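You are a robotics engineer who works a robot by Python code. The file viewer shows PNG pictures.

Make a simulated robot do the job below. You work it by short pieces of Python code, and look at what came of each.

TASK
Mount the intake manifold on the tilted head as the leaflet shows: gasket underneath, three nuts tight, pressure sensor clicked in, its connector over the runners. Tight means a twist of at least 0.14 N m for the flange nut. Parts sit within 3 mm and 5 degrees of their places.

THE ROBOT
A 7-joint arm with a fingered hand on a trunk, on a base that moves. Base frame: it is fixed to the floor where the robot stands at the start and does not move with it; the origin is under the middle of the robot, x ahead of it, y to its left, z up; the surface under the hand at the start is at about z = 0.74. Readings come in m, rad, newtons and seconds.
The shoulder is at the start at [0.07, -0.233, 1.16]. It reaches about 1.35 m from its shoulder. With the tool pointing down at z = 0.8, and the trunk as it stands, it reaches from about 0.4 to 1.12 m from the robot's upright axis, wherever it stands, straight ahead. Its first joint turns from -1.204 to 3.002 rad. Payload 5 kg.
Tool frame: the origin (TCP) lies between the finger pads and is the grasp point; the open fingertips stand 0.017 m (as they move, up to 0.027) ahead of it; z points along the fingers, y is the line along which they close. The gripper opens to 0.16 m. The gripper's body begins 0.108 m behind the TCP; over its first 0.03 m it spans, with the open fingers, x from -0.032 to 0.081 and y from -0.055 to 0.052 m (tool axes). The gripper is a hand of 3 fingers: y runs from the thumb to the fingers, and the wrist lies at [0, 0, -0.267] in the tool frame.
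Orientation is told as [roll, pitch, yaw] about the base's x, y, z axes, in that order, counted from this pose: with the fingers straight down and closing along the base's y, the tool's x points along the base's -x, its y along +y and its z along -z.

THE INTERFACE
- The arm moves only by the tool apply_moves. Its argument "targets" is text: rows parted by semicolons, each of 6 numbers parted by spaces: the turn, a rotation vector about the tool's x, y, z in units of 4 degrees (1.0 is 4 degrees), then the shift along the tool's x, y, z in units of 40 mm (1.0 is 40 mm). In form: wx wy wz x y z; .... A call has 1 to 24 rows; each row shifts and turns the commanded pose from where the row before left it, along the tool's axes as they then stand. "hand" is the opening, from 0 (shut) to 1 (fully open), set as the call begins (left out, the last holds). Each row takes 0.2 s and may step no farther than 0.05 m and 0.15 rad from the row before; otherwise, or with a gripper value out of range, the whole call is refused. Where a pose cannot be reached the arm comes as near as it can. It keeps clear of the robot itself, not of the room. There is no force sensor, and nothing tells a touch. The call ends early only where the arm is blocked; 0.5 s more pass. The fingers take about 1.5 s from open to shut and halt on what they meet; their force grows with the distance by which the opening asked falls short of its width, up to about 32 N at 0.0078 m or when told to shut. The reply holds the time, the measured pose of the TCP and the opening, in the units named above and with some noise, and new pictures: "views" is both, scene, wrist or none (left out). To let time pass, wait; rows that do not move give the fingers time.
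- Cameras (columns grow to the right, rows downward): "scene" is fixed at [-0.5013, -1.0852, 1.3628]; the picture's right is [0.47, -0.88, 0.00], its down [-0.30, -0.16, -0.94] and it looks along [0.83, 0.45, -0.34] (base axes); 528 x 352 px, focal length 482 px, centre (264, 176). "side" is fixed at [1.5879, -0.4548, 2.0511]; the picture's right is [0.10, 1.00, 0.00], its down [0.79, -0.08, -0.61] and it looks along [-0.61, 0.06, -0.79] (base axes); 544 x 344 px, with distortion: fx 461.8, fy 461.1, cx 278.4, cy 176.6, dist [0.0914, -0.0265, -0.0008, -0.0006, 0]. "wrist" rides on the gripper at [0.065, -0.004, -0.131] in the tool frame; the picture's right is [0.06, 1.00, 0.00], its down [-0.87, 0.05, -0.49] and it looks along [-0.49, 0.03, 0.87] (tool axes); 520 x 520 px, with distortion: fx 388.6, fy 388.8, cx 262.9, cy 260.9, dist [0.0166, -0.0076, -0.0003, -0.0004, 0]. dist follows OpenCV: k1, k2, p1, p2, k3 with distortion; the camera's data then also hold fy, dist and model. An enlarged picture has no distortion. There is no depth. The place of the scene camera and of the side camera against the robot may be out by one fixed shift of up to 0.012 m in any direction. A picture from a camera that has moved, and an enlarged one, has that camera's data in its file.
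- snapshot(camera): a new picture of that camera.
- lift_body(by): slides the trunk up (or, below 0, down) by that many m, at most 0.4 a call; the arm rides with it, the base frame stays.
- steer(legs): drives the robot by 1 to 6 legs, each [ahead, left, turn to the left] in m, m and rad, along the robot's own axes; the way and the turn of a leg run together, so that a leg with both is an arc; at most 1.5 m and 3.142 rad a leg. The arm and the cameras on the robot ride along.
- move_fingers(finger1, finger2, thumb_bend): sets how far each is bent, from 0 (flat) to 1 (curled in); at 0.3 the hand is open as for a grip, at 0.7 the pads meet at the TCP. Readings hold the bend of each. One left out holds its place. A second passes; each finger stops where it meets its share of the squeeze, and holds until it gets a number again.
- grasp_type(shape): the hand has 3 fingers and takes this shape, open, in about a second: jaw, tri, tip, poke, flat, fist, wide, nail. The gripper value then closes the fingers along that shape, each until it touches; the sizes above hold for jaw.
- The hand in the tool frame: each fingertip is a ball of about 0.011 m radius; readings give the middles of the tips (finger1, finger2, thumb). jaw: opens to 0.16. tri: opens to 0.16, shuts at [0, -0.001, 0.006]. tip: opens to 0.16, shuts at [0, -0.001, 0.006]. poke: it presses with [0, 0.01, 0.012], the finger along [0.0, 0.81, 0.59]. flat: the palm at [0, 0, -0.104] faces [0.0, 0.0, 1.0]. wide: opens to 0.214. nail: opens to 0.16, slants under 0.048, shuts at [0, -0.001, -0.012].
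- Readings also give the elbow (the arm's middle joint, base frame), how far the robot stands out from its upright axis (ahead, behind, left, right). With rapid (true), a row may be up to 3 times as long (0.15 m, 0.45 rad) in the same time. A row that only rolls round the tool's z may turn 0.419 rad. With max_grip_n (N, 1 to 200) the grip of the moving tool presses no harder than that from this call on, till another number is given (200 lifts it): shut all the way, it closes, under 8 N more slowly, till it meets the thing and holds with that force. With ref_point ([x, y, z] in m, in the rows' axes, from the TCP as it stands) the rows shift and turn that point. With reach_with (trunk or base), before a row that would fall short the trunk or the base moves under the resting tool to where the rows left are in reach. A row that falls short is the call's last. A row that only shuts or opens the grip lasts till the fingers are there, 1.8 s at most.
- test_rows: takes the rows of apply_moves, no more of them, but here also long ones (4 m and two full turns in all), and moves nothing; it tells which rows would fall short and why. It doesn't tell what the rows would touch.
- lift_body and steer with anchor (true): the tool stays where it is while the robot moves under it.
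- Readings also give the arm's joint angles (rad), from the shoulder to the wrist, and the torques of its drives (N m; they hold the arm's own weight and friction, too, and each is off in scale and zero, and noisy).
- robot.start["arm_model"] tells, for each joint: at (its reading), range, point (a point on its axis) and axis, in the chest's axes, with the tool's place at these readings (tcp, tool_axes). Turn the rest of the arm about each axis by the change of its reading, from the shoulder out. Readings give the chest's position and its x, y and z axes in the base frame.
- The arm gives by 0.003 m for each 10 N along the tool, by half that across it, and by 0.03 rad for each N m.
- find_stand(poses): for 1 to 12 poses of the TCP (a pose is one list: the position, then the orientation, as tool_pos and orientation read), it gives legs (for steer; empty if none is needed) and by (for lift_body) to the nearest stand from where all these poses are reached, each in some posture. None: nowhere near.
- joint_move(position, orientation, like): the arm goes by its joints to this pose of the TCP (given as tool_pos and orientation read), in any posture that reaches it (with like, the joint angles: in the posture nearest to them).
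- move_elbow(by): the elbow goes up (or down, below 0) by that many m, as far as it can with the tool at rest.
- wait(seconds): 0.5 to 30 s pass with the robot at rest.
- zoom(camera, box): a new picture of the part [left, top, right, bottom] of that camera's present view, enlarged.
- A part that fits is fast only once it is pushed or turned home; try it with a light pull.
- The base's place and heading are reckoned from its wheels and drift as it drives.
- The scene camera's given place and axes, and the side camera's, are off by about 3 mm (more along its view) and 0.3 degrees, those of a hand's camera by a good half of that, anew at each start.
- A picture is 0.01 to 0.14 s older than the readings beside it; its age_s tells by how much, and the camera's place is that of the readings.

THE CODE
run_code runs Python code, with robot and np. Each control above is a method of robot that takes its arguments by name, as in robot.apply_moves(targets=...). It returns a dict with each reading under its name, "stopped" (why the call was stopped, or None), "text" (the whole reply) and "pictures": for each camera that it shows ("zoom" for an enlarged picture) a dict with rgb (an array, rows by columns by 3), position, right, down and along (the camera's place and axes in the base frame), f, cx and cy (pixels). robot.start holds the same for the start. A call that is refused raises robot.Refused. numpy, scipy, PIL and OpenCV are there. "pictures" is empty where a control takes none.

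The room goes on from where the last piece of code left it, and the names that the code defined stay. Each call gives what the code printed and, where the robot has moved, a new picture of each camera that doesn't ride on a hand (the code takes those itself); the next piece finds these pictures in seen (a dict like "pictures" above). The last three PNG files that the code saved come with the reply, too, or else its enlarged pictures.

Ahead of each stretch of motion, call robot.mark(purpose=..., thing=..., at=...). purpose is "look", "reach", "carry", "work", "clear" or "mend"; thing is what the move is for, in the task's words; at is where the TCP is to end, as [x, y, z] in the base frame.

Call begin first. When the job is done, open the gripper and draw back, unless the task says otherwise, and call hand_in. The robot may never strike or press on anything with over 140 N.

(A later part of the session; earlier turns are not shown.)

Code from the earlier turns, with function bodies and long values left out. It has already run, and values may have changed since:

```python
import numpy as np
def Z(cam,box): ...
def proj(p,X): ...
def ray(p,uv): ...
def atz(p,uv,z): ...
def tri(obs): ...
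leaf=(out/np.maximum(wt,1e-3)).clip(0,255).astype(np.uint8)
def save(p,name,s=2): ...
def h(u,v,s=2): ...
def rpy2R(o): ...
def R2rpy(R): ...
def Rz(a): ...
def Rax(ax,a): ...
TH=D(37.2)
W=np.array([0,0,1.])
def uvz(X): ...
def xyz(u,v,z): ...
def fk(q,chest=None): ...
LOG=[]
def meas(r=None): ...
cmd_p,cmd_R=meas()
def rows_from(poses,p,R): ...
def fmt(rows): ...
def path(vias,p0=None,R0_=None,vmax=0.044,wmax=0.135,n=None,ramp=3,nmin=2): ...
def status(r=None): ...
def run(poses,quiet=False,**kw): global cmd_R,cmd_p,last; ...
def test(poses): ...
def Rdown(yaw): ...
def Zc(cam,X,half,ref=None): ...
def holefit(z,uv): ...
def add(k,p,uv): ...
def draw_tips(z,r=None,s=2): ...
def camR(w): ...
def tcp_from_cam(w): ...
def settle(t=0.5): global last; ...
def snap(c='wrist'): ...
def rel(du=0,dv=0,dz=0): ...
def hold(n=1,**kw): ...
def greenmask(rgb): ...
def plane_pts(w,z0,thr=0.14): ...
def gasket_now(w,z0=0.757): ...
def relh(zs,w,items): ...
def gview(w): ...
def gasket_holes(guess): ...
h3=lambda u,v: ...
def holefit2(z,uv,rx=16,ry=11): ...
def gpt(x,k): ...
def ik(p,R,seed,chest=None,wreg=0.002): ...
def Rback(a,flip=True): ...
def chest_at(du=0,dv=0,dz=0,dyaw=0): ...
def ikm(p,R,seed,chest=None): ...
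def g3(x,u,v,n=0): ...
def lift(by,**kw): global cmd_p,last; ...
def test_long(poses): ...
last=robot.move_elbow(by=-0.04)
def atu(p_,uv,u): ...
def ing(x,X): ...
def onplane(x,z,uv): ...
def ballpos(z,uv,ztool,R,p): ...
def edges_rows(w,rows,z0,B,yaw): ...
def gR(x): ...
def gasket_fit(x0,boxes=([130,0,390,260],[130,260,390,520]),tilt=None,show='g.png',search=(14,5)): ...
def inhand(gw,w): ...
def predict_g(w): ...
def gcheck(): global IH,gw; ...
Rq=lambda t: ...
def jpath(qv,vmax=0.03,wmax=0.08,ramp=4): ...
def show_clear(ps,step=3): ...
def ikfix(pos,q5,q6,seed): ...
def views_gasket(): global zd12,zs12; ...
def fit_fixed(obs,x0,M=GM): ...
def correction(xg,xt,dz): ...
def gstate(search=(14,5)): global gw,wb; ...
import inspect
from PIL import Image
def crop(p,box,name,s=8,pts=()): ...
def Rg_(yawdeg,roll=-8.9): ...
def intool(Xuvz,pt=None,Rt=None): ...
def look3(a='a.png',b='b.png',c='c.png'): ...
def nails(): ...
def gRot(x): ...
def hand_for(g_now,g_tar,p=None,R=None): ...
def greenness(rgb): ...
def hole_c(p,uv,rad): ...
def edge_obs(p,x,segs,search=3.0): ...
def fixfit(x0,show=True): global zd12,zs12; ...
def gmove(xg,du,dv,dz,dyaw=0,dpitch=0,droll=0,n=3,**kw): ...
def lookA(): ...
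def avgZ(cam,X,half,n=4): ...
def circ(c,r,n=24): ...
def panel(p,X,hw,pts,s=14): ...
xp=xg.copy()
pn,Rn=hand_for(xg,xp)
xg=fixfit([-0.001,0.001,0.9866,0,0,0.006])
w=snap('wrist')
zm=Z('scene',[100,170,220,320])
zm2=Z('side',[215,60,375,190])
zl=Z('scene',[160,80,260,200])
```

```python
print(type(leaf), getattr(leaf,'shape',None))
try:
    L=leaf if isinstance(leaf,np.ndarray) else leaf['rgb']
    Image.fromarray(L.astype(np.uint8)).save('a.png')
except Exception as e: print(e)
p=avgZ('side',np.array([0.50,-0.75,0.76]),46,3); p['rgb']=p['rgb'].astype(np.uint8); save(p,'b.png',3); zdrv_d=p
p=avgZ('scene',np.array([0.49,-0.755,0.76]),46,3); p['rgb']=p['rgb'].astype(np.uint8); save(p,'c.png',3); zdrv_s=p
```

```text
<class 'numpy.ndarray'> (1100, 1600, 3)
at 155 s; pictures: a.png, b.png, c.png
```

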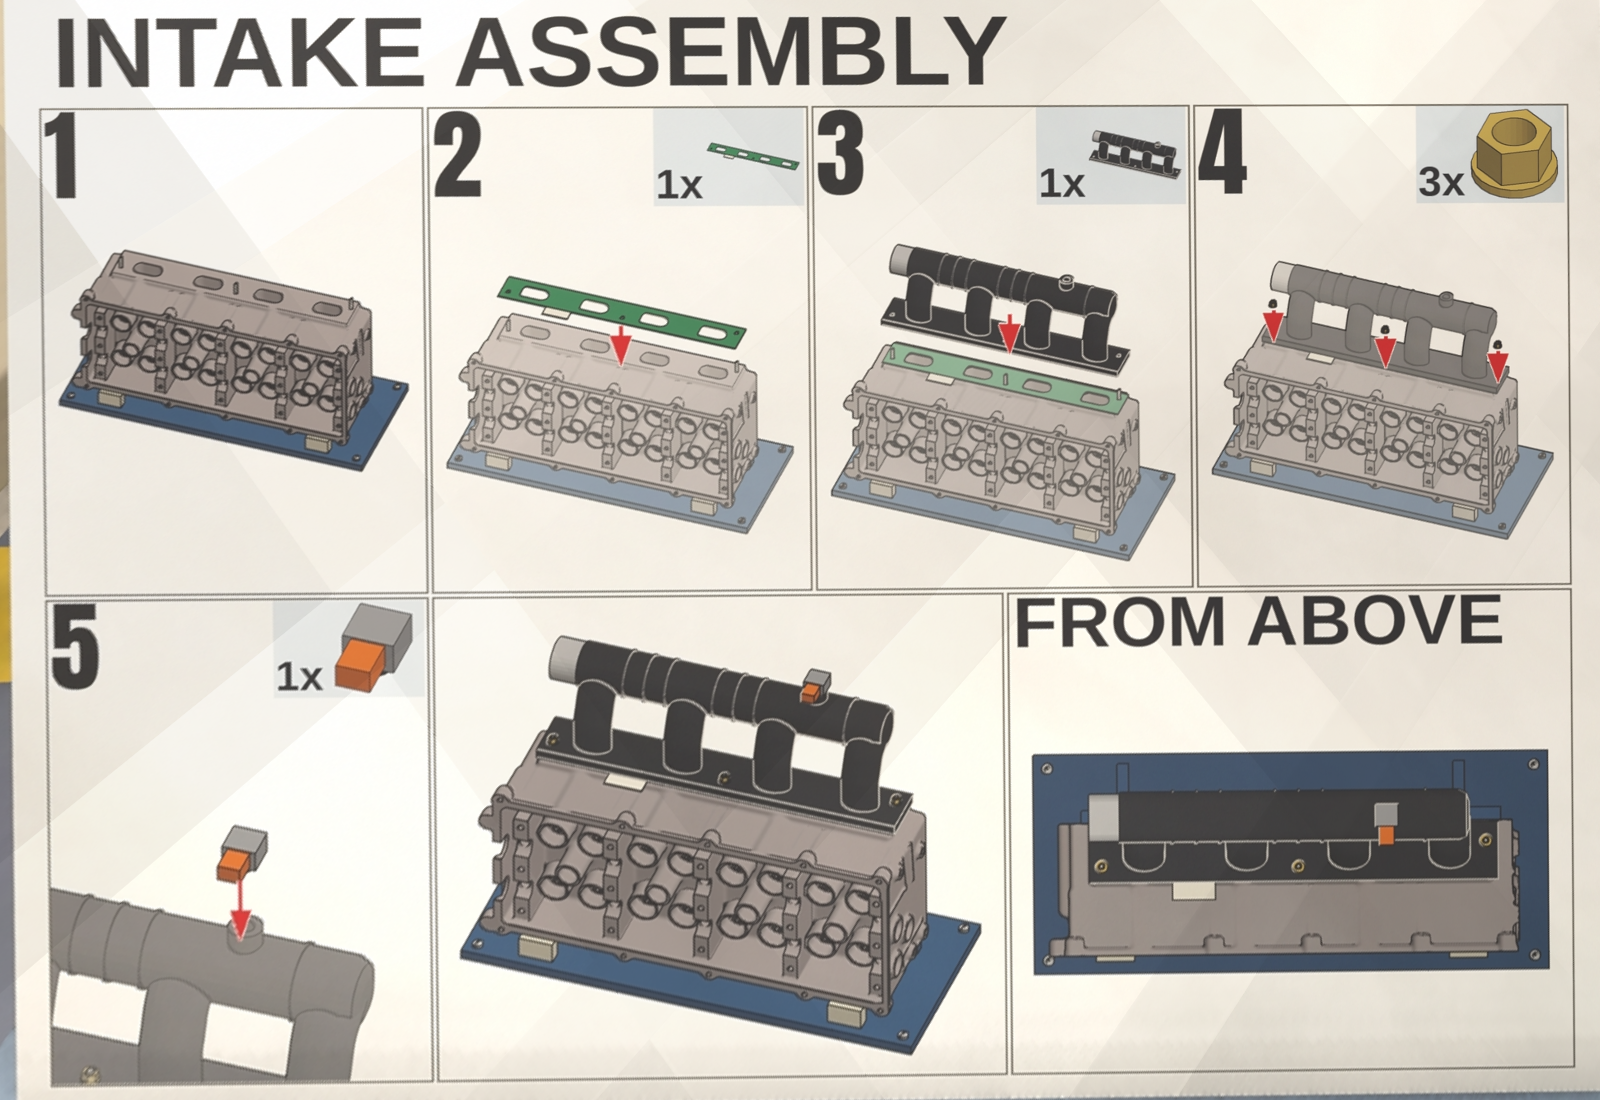

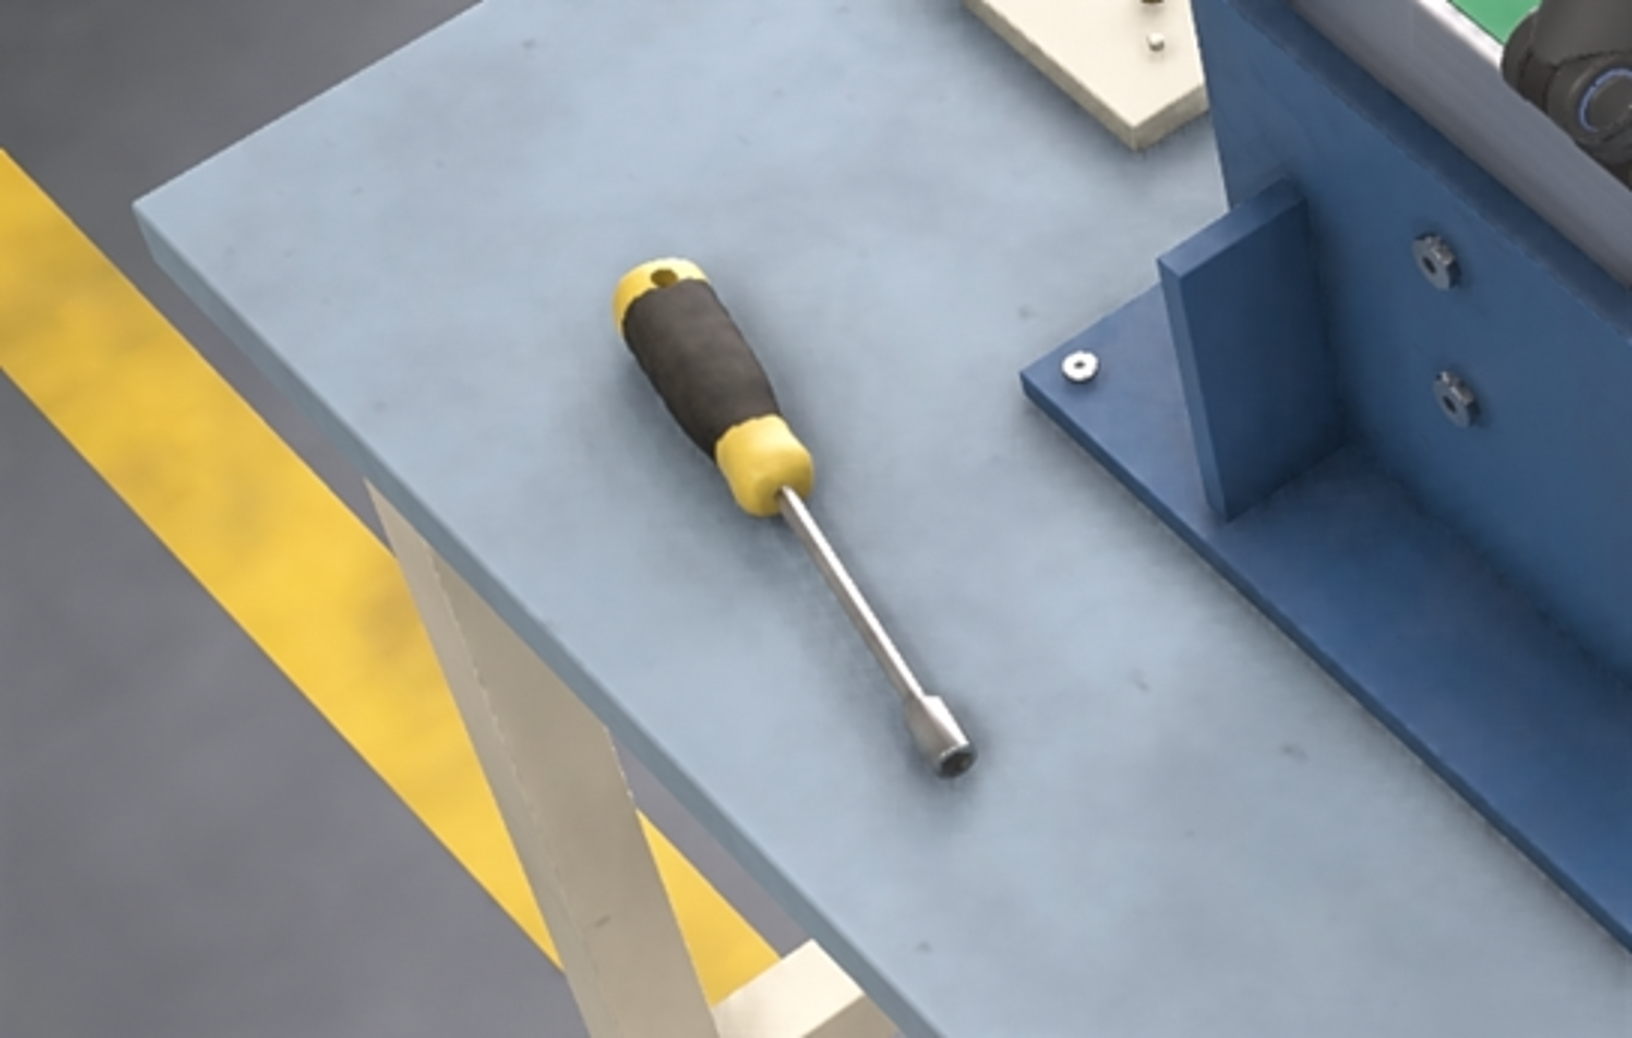

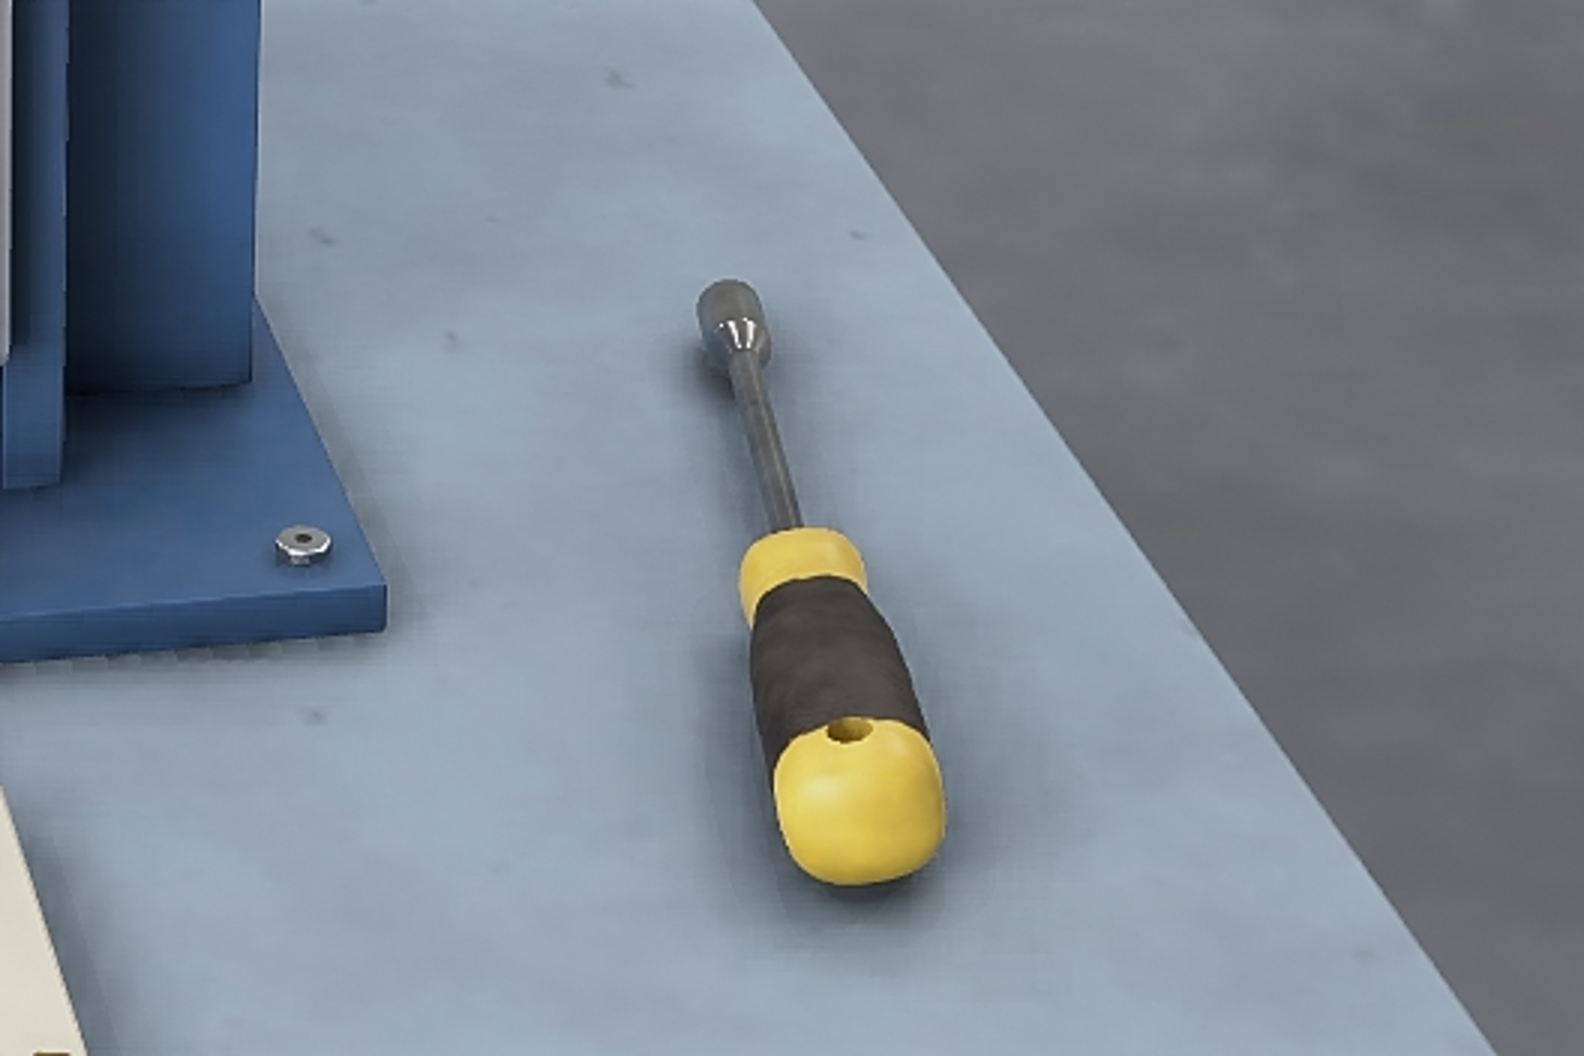

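```python
seen_=set()
for e in LOG:
    key=(e['shape'],round(e['width'],3))
    if key in seen_: continue
    seen_.add(key)
    print(e['shape'],e['width'],e['bend'],e['fingertips'])
print(robot.start['text'])
```

```text
jaw 0.0837 [0.49, 0.49, 0.49] [[0.014, 0.0515, 0.0066], [-0.015, 0.0519, 0.0056], [0.0004, -0.0543, 0.005]]
jaw 0.0716 [0.52, 0.52, 0.52] [[0.0151, 0.0469, 0.0069], [-0.0147, 0.0466, 0.0058], [-0.0004, -0.0472, 0.0046]]
jaw 0.0416 [0.62, 0.62, 0.61] [[0.0155, 0.0258, 0.0046], [-0.0151, 0.0273, 0.0047], [0.0007, -0.0242, 0.001]]
jaw 0.0243 [0.7, 0.7, 0.66] [[0.0151, 0.0144, 0.0027], [-0.0153, 0.0137, 0.0025], [0.0001, -0.0111, -0.0011]]
jaw 0.007 [0.71, 0.71, 0.69] [[0.015, 0.0096, 0.005], [-0.0146, 0.0102, 0.0042], [0.0, -0.0091, 0.0023]]
fingers 0.0653 [0.4, 0.4, 0.69] [[0.0151, 0.0702, 0.0058], [-0.0152, 0.0698, 0.0062], [-0.0004, -0.0083, 0.0011]]
fingers 0.0626 [0.44, 0.44, 0.7] [[0.0137, 0.0624, 0.0062], [-0.0147, 0.0621, 0.0071], [0.0, -0.0127, 0.0066]]
fingers 0.0601 [0.44, 0.44, 0.7] [[0.0154, 0.0621, 0.0072], [-0.0146, 0.0616, 0.0076], [0.0, -0.0121, 0.0036]]
fingers 0.0741 [0.4, 0.4, 0.67] [[0.0155, 0.0699, 0.0066], [-0.0148, 0.0699, 0.0063], [0.0001, -0.0166, 0.005]]
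fingers 0.0618 [0.45, 0.44, 0.69] [[0.015, 0.0615, 0.0071], [-0.0152, 0.0617, 0.0075], [0.0003, -0.0137, 0.0048]]
fingers 0.0615 [0.43, 0.43, 0.7] [[0.0151, 0.0648, 0.0057], [-0.0147, 0.0642, 0.0066], [0.0002, -0.0101, 0.0053]]
fingers 0.0864 [0.39, 0.39, 0.62] [[0.0147, 0.073, 0.0059], [-0.0149, 0.0719, 0.007], [0.0001, -0.0284, 0.0049]]
nail 0.0662 [0.54, 0.54, 0.5] [[0.015, 0.0432, 0.0019], [-0.0153, 0.0429, 0.0004], [-0.0004, -0.0449, 0.001]]
jaw 0.0633 [0.54, 0.54, 0.54] [[0.0142, 0.0422, 0.0069], [-0.0149, 0.0428, 0.006], [0.0001, -0.0441, 0.0047]]
jaw 0.0527 [0.57, 0.57, 0.57] [[0.0151, 0.0361, 0.006], [-0.0149, 0.0376, 0.0062], [0.0, -0.0395, 0.0055]]
jaw 0.0508 [0.58, 0.57, 0.57] [[0.0151, 0.0361, 0.006], [-0.0152, 0.0364, 0.0068], [0.0005, -0.0371, 0.0057]]
nail 0.0411 [0.64, 0.64, 0.5] [[0.0153, 0.031, -0.012], [-0.0148, 0.0311, -0.0119], [0.0007, -0.0329, -0.0127]]
nail 0.0529 [0.59, 0.59, 0.46] [[0.015, 0.0376, -0.0069], [-0.0157, 0.0376, -0.0071], [-0.0004, -0.0383, -0.0078]]
nail 0.0475 [0.63, 0.62, 0.5] [[0.0153, 0.0329, -0.0122], [-0.0154, 0.0335, -0.012], [0.0003, -0.0348, -0.0117]]
nail 0.0471 [0.63, 0.63, 0.5] [[0.0153, 0.0329, -0.0122], [-0.0155, 0.0325, -0.0121], [0.0001, -0.0347, -0.0131]]
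nail 0.0462 [0.64, 0.64, 0.5] [[0.0147, 0.0305, -0.012], [-0.0152, 0.0323, -0.0114], [-0.0004, -0.0337, -0.0126]]
nail 0.0372 [0.65, 0.65, 0.5] [[0.0152, 0.0306, -0.0123], [-0.0151, 0.0301, -0.0124], [-0.0002, -0.031, -0.0137]]
nail 0.0131 [0.71, 0.72, 0.58] [[0.0151, 0.0181, -0.0107], [-0.0147, 0.0172, -0.0109], [0.0, -0.0182, -0.0127]]
nail 0.005 [0.73, 0.73, 0.6] [[0.0142, 0.0133, -0.0123], [-0.0147, 0.0125, -0.0113], [-0.0001, -0.0146, -0.0135]]
nail 0.0044 [0.73, 0.73, 0.6] [[0.0155, 0.0122, -0.0122], [-0.0152, 0.0116, -0.0117], [-0.0001, -0.0146, -0.0135]]
nail 0.0031 [0.74, 0.75, 0.86] [[0.0144, 0.0109, -0.0118], [-0.0144, 0.0103, -0.0134], [-0.0006, -0.013, -0.0145]]
nail 0.0001 [0.76, 0.76, 0.85] [[0.0147, 0.0061, -0.0129], [-0.014, 0.0048, -0.0123], [0.0001, -0.0076, -0.0139]]
nail 0.055 [0.59, 0.59, 0.42] [[0.0146, 0.0377, -0.0063], [-0.015, 0.0384, -0.0061], [-0.0001, -0.0389, -0.007]]
nail 0.0508 [0.61, 0.61, 0.46] [[0.0156, 0.0348, -0.011], [-0.0151, 0.0347, -0.0112], [-0.0005, -0.0368, -0.0085]]
nail 0.0501 [0.61, 0.61, 0.47] [[0.0156, 0.0363, -0.0096], [-0.0143, 0.0362, -0.0104], [-0.0004, -0.0361, -0.0114]]
nail 0.0522 [0.59, 0.59, 0.46] [[0.0153, 0.0384, -0.007], [-0.014, 0.0383, -0.0066], [0.0002, -0.0379, -0.0101]]
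nail 0.0536 [0.6, 0.59, 0.43] [[0.0153, 0.037, -0.0069], [-0.0149, 0.0368, -0.0072], [0.0007, -0.0385, -0.0086]]
nail 0.0451 [0.62, 0.62, 0.5] [[0.0152, 0.034, -0.0107], [-0.0152, 0.0341, -0.0109], [-0.0006, -0.0342, -0.0134]]
nail 0.0562 [0.58, 0.58, 0.42] [[0.0151, 0.0394, -0.0052], [-0.0148, 0.0379, -0.0059], [-0.0003, -0.0399, -0.0066]]
clock: 0.0
tool_pos: [0.6925, -0.0586, 1.1987]
orientation: [0.003, 0.0, -0.001]
width: 0.1601
shape: jaw
bend: [0.3, 0.3, 0.3]
fingertips: [[0.0149, 0.0893, 0.0067], [-0.0153, 0.0905, 0.0069], [0.0005, -0.0922, 0.0048]]
joint angles: [2.407, 0.394, -1.922, 1.744, -1.461, 0.745, 1.251]
joint torques: [42.17, -1.97, 14.1, -9.58, 0.18, -0.16, 0.08]
elbow: [0.4332, -0.4195, 1.5445]
trunk travel left (down, up): [-0.55, 0.39]
robot x, y, heading: [0.0024, -0.0021, 0.004]
stands out: [0.754, 0.28, 0.28, 0.508]
chest position: [0.0051, -0.0037, 1.1592]
chest axes: [[1.0, 0.0, -0.0041], [0.0, 1.0, 0.0028], [0.0041, -0.0028, 1.0]]
at 155 s; pictures: none, as the robot has not moved
```

```python
qn=np.array(last['joint angles'])
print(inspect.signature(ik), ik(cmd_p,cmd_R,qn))
print(chest_at())
for nm,yaw in (('normal',0),('flip',180)):
    for dz in (0,0.1,0.2,-0.1,-0.18):
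        row=[]
        for P_ in (xyz(-0.155,0.21,0.84),xyz(-0.155,0.21,1.12),xyz(0.005,-0.058,1.125),xyz(0.005,-0.058,1.085)):
            seed=qn.copy(); 
            if yaw: seed[6]-=np.pi
            o=ikm(P_,Rdown(TH+np.radians(yaw)),seed,chest_at(dz=dz))
            row.append(o)
        print(nm,dz)
        for o in row: print('   ',[np.round(x,2) for x in o] if isinstance(o,tuple) else np.round(o,2))
```

```text
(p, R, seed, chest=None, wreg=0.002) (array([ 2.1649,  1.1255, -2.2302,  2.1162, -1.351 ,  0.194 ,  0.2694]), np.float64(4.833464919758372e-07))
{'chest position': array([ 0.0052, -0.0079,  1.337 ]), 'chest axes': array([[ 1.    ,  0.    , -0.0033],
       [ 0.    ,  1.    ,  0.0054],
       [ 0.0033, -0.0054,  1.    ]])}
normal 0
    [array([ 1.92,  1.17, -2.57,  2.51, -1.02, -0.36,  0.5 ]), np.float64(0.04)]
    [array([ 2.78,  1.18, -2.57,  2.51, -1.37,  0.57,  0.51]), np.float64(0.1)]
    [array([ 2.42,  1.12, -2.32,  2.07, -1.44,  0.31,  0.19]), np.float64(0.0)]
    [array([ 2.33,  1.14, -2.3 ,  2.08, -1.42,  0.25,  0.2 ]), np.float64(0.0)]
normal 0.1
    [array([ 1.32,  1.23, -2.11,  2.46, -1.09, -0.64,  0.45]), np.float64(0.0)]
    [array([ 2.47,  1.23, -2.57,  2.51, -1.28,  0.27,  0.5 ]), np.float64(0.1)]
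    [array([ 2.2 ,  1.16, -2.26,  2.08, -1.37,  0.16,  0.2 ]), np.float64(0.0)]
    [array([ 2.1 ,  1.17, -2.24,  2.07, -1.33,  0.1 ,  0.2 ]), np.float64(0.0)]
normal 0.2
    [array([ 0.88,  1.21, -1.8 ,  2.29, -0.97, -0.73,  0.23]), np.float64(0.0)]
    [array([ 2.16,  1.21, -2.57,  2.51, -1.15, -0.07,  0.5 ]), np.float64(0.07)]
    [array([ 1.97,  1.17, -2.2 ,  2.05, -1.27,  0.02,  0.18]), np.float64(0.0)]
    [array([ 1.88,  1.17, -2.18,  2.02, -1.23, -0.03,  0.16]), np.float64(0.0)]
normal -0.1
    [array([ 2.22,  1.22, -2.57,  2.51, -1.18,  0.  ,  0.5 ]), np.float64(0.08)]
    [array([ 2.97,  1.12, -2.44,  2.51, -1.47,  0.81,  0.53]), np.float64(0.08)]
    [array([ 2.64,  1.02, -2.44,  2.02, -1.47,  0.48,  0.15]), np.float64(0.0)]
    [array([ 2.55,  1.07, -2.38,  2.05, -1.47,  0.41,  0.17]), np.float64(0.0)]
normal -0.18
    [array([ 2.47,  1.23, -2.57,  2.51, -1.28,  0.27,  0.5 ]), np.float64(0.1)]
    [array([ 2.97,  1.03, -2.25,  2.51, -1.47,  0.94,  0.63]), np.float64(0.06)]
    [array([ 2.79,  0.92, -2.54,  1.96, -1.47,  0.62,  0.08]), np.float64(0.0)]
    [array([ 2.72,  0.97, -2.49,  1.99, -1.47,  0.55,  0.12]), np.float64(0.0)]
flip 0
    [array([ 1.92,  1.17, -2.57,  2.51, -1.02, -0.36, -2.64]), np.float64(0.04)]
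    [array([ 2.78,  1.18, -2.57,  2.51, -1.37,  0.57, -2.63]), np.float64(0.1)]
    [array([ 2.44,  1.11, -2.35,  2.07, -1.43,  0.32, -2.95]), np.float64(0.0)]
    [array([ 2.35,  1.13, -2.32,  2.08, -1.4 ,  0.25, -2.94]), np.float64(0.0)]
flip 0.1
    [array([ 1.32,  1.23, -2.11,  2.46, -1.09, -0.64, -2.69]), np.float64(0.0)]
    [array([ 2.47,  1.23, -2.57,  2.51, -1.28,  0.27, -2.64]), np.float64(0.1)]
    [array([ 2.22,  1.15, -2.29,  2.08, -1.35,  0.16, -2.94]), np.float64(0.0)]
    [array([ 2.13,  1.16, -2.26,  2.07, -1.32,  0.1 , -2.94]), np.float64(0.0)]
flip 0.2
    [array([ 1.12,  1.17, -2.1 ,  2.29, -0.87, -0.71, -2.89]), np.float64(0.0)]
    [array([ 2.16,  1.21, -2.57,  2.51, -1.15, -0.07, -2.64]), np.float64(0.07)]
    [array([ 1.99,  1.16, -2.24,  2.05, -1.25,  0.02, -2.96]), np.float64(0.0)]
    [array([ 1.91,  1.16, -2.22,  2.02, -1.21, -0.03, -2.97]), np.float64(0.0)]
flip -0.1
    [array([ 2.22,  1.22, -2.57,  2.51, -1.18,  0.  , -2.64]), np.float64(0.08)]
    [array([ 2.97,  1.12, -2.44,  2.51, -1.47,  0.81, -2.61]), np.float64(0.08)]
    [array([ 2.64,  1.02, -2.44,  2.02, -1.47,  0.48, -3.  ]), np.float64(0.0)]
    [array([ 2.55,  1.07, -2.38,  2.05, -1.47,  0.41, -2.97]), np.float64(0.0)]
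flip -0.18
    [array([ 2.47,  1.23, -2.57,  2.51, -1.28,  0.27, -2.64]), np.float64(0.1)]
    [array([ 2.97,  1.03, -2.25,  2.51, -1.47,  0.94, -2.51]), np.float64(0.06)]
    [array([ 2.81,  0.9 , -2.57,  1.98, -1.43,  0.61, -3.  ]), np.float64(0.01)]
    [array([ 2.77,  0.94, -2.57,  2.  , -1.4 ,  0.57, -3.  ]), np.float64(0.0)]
at 155 s; pictures: none, as the robot has not moved
```

```python
for dz in (0.15,0.2):
    print('trunk',dz)
    seed=np.array([0.88,1.21,-1.8,2.29,-0.97,-0.73,0.23])
    for P_ in [(-0.155,0.21,0.84),(-0.155,0.21,0.88),(-0.155,0.21,0.92),(-0.155,0.21,0.96),(-0.13,0.205,0.92),(-0.10,0.2,0.96),(-0.07,0.195,1.0),(-0.04,0.185,1.04),(-0.02,0.16,1.08),(0.0,0.11,1.12),(0.005,0.03,1.13),(0.005,-0.058,1.125)]:
        q,e=ikm(xyz(*P_),Rdown(TH),seed,chest_at(dz=dz)); seed=q
        print('  ',P_,np.round(q,2),round(float(e),3))
print(robot.find_stand(poses=[list(map(float,np.r_[xyz(*P_),0,0,TH])) for P_ in [(-0.155,0.21,0.84),(-0.155,0.21,0.95),(-0.1,0.19,1.1),(0.005,-0.058,1.125)]])['text'])
```

```text
trunk 0.15
   (-0.155, 0.21, 0.84) [ 1.19  1.21 -2.07  2.38 -0.99 -0.69  0.35] 0.0
   (-0.155, 0.21, 0.88) [ 1.29  1.22 -2.11  2.45 -1.07 -0.65  0.43] 0.0
   (-0.155, 0.21, 0.92) [ 1.41  1.24 -2.14  2.51 -1.14 -0.6   0.51] 0.0
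   (-0.155, 0.21, 0.96) [ 1.83  1.15 -2.57  2.51 -0.98 -0.47  0.51] 0.023
   (-0.13, 0.205, 0.92) [ 1.44  1.18 -2.15  2.49 -1.15 -0.57  0.55] 0.0
   (-0.1, 0.2, 0.96) [ 1.61  1.11 -2.21  2.51 -1.17 -0.47  0.65] 0.0
   (-0.07, 0.195, 1.0) [ 1.97  0.92 -2.57  2.51 -0.95 -0.35  0.71] 0.005
   (-0.04, 0.185, 1.04) [ 2.05  0.91 -2.5   2.51 -1.01 -0.23  0.75] 0.002
   (-0.02, 0.16, 1.08) [ 1.97  1.03 -2.22  2.49 -1.23 -0.11  0.73] 0.0
   (0.0, 0.11, 1.12) [ 2.08  1.06 -2.23  2.4  -1.26  0.01  0.61] 0.0
   (0.005, 0.03, 1.13) [ 2.1   1.13 -2.23  2.25 -1.3   0.06  0.41] 0.0
   (0.005, -0.058, 1.125) [ 2.08  1.17 -2.23  2.07 -1.32  0.08  0.19] 0.0
trunk 0.2
   (-0.155, 0.21, 0.84) [ 0.88  1.21 -1.8   2.29 -0.97 -0.73  0.23] 0.0
   (-0.155, 0.21, 0.88) [ 1.16  1.2  -2.06  2.36 -0.97 -0.7   0.33] 0.0
   (-0.155, 0.21, 0.92) [ 1.27  1.22 -2.1   2.43 -1.05 -0.66  0.41] 0.0
   (-0.155, 0.21, 0.96) [ 1.38  1.23 -2.13  2.5  -1.13 -0.62  0.49] 0.0
   (-0.13, 0.205, 0.92) [ 1.3   1.17 -2.11  2.41 -1.07 -0.63  0.45] 0.0
   (-0.1, 0.2, 0.96) [ 1.45  1.11 -2.15  2.44 -1.13 -0.54  0.57] 0.0
   (-0.07, 0.195, 1.0) [ 1.58  1.06 -2.18  2.46 -1.17 -0.45  0.66] 0.0
   (-0.04, 0.185, 1.04) [ 1.71  1.02 -2.2   2.46 -1.18 -0.33  0.71] 0.0
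   (-0.02, 0.16, 1.08) [ 1.83  1.02 -2.2   2.44 -1.2  -0.22  0.69] 0.0
   (0.0, 0.11, 1.12) [ 1.95  1.06 -2.21  2.37 -1.23 -0.09  0.59] 0.0
   (0.005, 0.03, 1.13) [ 1.98  1.13 -2.21  2.23 -1.26 -0.02  0.39] 0.0
   (0.005, -0.058, 1.125) [ 1.97  1.17 -2.2   2.05 -1.27  0.02  0.18] 0.0
legs: [[-0.15, 0.0, 0.0]]
by: 0.0
at 155 s; pictures: scene, side
```

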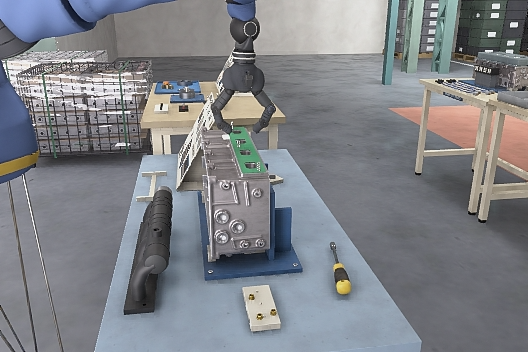

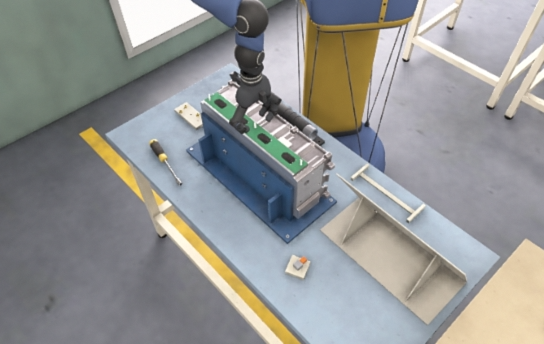

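```python
import dis
dis.dis(lift); print('-----'); dis.dis(run); print('-----'); dis.dis(settle)
```

```text
3           RESUME                   0

  5           LOAD_GLOBAL              0 (robot)
              LOAD_ATTR                2 (lift_body)
              PUSH_NULL
              LOAD_CONST               4 (())
              LOAD_CONST               1 ('by')
              LOAD_FAST                0 (by)
              BUILD_MAP                1
              LOAD_FAST                1 (kw)
              DICT_MERGE               1
              CALL_FUNCTION_EX         1
              STORE_GLOBAL             2 (last)

  6           LOAD_FAST                1 (kw)
              LOAD_ATTR                7 (get + NULL|self)
              LOAD_CONST               2 ('anchor')
              CALL                     1
              TO_BOOL
              POP_JUMP_IF_TRUE        12 (to L1)
              LOAD_GLOBAL              8 (cmd_p)
              LOAD_CONST               3 (0)
              LOAD_CONST               3 (0)
              LOAD_FAST                0 (by)
              BUILD_LIST               3
              BINARY_OP                0 (+)
              STORE_GLOBAL             4 (cmd_p)

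  7   L1:     LOAD_GLOBAL             11 (status + NULL)
              CALL                     0
              POP_TOP
              RETURN_CONST             0 (None)
-----
  39            RESUME                   0

  41            LOAD_GLOBAL              1 (range + NULL)
                LOAD_CONST               1 (0)
                LOAD_GLOBAL              3 (len + NULL)
                LOAD_FAST                0 (poses)
                CALL                     1
                LOAD_CONST               2 (24)
                CALL                     3
                GET_ITER
        L1:     FOR_ITER               162 (to L9)
                STORE_FAST               3 (i)

  42            LOAD_FAST_LOAD_FAST      3 (poses, i)
                LOAD_FAST                3 (i)
                LOAD_CONST               2 (24)
                BINARY_OP                0 (+)
                BINARY_SLICE
                STORE_FAST               4 (ch)

  43            LOAD_GLOBAL              4 (robot)
                LOAD_ATTR                6 (apply_moves)
                PUSH_NULL
                LOAD_CONST               8 (())
                LOAD_CONST               3 ('targets')
                LOAD_GLOBAL              9 (fmt + NULL)
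                LOAD_GLOBAL             11 (rows_from + NULL)
                LOAD_FAST                4 (ch)
                LOAD_GLOBAL             12 (cmd_p)
                LOAD_GLOBAL             14 (cmd_R)
                CALL                     3
                CALL                     1
                BUILD_MAP                1
                LOAD_FAST                2 (kw)
                DICT_MERGE               1
                CALL_FUNCTION_EX         1
                STORE_FAST               5 (r)

  44            LOAD_FAST                5 (r)
                STORE_GLOBAL             8 (last)
                LOAD_GLOBAL             18 (LOG)
                LOAD_ATTR               21 (append + NULL|self)
                LOAD_FAST                5 (r)
                LOAD_ATTR               23 (items + NULL|self)
                CALL                     0
                GET_ITER
                LOAD_FAST_AND_CLEAR      6 (k)
                LOAD_FAST_AND_CLEAR      7 (v)
                SWAP                     3
        L2:     BUILD_MAP                0
                SWAP                     2
                GET_ITER
        L3:     FOR_ITER                15 (to L6)
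                UNPACK_SEQUENCE          2
                STORE_FAST_STORE_FAST  103 (k, v)
                LOAD_FAST                6 (k)
                LOAD_CONST               4 ('pictures')
                COMPARE_OP             119 (bool(!=))
        L4:     POP_JUMP_IF_TRUE         2 (to L5)
                JUMP_BACKWARD           13 (to L3)
        L5:     LOAD_FAST_LOAD_FAST    103 (k, v)
                MAP_ADD                  2
                JUMP_BACKWARD           17 (to L3)
        L6:     END_FOR
                POP_TOP
        L7:     SWAP                     3
                STORE_FAST               7 (v)
                STORE_FAST               6 (k)
                CALL                     1
                POP_TOP
                LOAD_FAST                4 (ch)
                LOAD_CONST               5 (-1)
                BINARY_SUBSCR
                UNPACK_SEQUENCE          2
                STORE_GLOBAL             6 (cmd_p)
                STORE_GLOBAL             7 (cmd_R)

  45            LOAD_FAST                5 (r)
                LOAD_CONST               6 ('stopped')
                BINARY_SUBSCR
                TO_BOOL
                POP_JUMP_IF_TRUE         2 (to L8)
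                JUMP_BACKWARD          148 (to L1)
        L8:     LOAD_GLOBAL             25 (print + NULL)
                LOAD_FAST                5 (r)
                LOAD_CONST               7 ('text')
                BINARY_SUBSCR
                CALL                     1
                POP_TOP
                POP_TOP
                JUMP_FORWARD             2 (to L10)

  41    L9:     END_FOR
                POP_TOP

  46   L10:     LOAD_FAST                1 (quiet)
                TO_BOOL
                POP_JUMP_IF_TRUE        10 (to L11)
                LOAD_GLOBAL             27 (status + NULL)
                CALL                     0
                POP_TOP

  47   L11:     LOAD_GLOBAL             16 (last)
                RETURN_VALUE

  --   L12:     SWAP                     2
                POP_TOP

  44            SWAP                     3
                STORE_FAST               7 (v)
                STORE_FAST               6 (k)
                RERAISE                  0
ExceptionTable:
  L2 to L4 -> L12 [6]
  L5 to L7 -> L12 [6]
-----
   2           RESUME                   0

   4           LOAD_GLOBAL              0 (robot)
               LOAD_ATTR                3 (wait + NULL|self)
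               LOAD_FAST                0 (t)
               LOAD_CONST               1 (('seconds',))
               CALL_KW                  1
               STORE_GLOBAL             2 (last)
               LOAD_GLOBAL              6 (LOG)
               LOAD_ATTR                9 (append + NULL|self)
               LOAD_GLOBAL              4 (last)
               LOAD_ATTR               11 (items + NULL|self)
               CALL                     0
               GET_ITER
               LOAD_FAST_AND_CLEAR      1 (k)
               LOAD_FAST_AND_CLEAR      2 (v)
               SWAP                     3
       L1:     BUILD_MAP                0
               SWAP                     2
               GET_ITER
       L2:     FOR_ITER                15 (to L5)
               UNPACK_SEQUENCE          2
               STORE_FAST_STORE_FAST   18 (k, v)
               LOAD_FAST                1 (k)
               LOAD_CONST               2 ('pictures')
               COMPARE_OP             119 (bool(!=))
       L3:     POP_JUMP_IF_TRUE         2 (to L4)
               JUMP_BACKWARD           13 (to L2)
       L4:     LOAD_FAST_LOAD_FAST     18 (k, v)
               MAP_ADD                  2
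               JUMP_BACKWARD           17 (to L2)
       L5:     END_FOR
               POP_TOP
       L6:     SWAP                     3
               STORE_FAST               2 (v)
               STORE_FAST               1 (k)
               CALL                     1
               POP_TOP
               LOAD_GLOBAL              4 (last)
               RETURN_VALUE

  --   L7:     SWAP                     2
               POP_TOP

   4           SWAP                     3
               STORE_FAST               2 (v)
               STORE_FAST               1 (k)
               RERAISE                  0
ExceptionTable:
  L1 to L3 -> L7 [5]
  L4 to L6 -> L7 [5]
at 155 s; pictures: none, as the robot has not moved
```

```python
def T(*obs):
    t=tri(list(obs)); X=t[0]; return np.round(1000*uvz(X),1),[np.round(e,1) for e in t[1]]
def U_(p,uv,u): return np.round(1000*uvz(atu(p,uv,u)),1)
def Z_(p,uv,z): return np.round(1000*uvz(atz(p,uv,z)),1)
for z in (0.752,0.754,0.756):
    print(z,'Cf',Z_(zm,h3(536,986),z),'Cb',Z_(zm,h3(754,969),z),'holeC',Z_(zm,h3(683,947),z),'Af',Z_(zm,h3(656,367),z),'| side Af',Z_(zm2,h3(1055,645),z),'holeA',Z_(zm2,h3(1009,648),z))
print('Af',T((zm,h3(656,367)),(zm2,h3(1055,645))))
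print('bottom Cf',U_(zm,h3(538,1020),-0.366),'top',U_(zm,h3(536,986),-0.366))
for u in (-0.33,-0.335,-0.34): print('end face centre',U_(zm,h3(760,665),u),U_(zm,h3(683,665),u),U_(zm,h3(837,665),u))
for z in (0.842,0.846): print('grey end',Z_(zm2,h3(962,594),z))
print('boss',U_(zm,h3(767,419),-0.2542))
```

```text
0.752 Cf [-364.   285.8  752. ] Cb [-365.3  222.1  752. ] holeC [-350.7  244.   752. ] Af [ 66.7 286.  752. ] | side Af [ 56.7 285.  752. ] holeA [ 43.4 267.7 752. ]
0.754 Cf [-366.9  285.2  754. ] Cb [-368.2  221.8  754. ] holeC [-353.6  243.6  754. ] Af [ 62.4 285.5 754. ] | side Af [ 57.9 283.5 754. ] holeA [ 44.5 266.3 754. ]
0.756 Cf [-369.8  284.7  756. ] Cb [-371.1  221.5  756. ] holeC [-356.6  243.2  756. ] Af [ 58.1 285.  756. ] | side Af [ 59.  282.1 756. ] holeA [ 45.7 264.9 756. ]
Af (array([ 58.4, 284.1, 755.2]), [array([0.9, 0.4]), array([ 0.6, -0.5])])
bottom Cf [-366.   286.   741.5] top [-366.   285.4  753.4]
end face centre [-330.  216.  835.] [-330.   238.5  837.1] [-330.   193.3  833. ]
end face centre [-335.   215.5  837.9] [-335.   237.9  839.9] [-335.   192.9  835.8]
end face centre [-340.   215.   840.7] [-340.   237.2  842.8] [-340.   192.5  838.7]
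grey end [ 58.8 212.9 842. ]
grey end [ 61.3 210.1 846. ]
boss [-254.2  214.5  880. ]
at 155 s; pictures: none, as the robot has not moved
```

```python
PG=xyz(-0.155,0.2065,0.838)
robot.mark(purpose='reach', thing='intake manifold', at=list(map(float,PG)))
lift(0.19,anchor=True)
last=robot.grasp_type(shape='jaw'); status()
Rm_=Rdown(TH+np.radians(-0.2))
vias=[(xyz(0.005,0.04,1.04),Rm_),(xyz(-0.04,0.14,1.03),Rm_),(xyz(-0.11,0.20,0.965),Rm_),(xyz(-0.155,0.2065,0.905),Rm_)]
ps=path(vias,vmax=0.04); print(len(ps)); test(ps)
```

```text
t 158.4 stopped None uvz [ 0.0169 -0.0168  1.0243] rpy [ 2.35  0.86 37.7 ] w 0.0562 | err mm [-0.78  2.6   2.45] deg [-0.22  0.09  0.14]
   q [1.878, 1.072, -2.321, 2.042, -1.084, -0.04, 0.237] elbow [0.3544, -0.714, 1.5939] trunk [-0.92, 0.02]
   tips [[0.0151, 0.0394, -0.0052], [-0.0148, 0.0379, -0.0059], [-0.0003, -0.0399, -0.0066]] tau [34.0, -9.7, 16.18, 1.0, 0.14, -0.24, -0.06]
t 159.3 stopped None uvz [ 0.0171 -0.0169  1.0246] rpy [ 2.35  0.86 37.7 ] w 0.1577 | err mm [-0.62  2.48  2.75] deg [-0.22  0.09  0.14]
   q [1.878, 1.073, -2.321, 2.044, -1.084, -0.04, 0.237] elbow [0.3579, -0.7133, 1.5903] trunk [-0.92, 0.02]
   tips [[0.0146, 0.0871, 0.007], [-0.0151, 0.0861, 0.0072], [0.0007, -0.0898, 0.0059]] tau [35.7, -10.17, 16.33, 2.09, 0.08, -0.15, 0.14]
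12
every row is in reach
fingertips at the last pose, as now bent (base frame): [[0.258, -0.296, 0.899], [0.282, -0.278, 0.899], [0.377, -0.428, 0.901]]
at 159 s; pictures: scene, side
```

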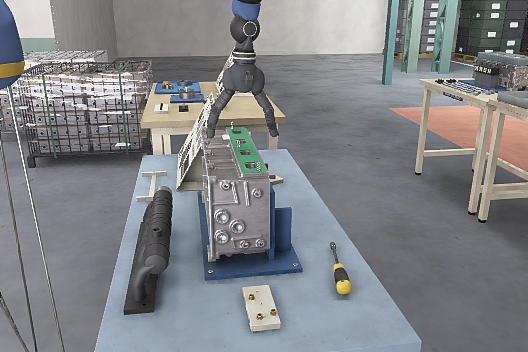

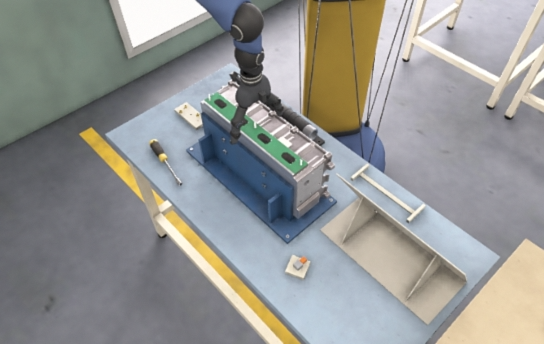

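```python
zh=Z('scene',[190,130,250,270]); save(zh,'a.png',3)
zhand=Zc('scene',xyz(0.02,-0.012,1.08),60); save(zhand,'b.png',3)
zh2=Z('side',[290,120,360,200]); save(zh2,'c.png',2)
```

```text
at 159 s; pictures: a.png, b.png, c.png
```

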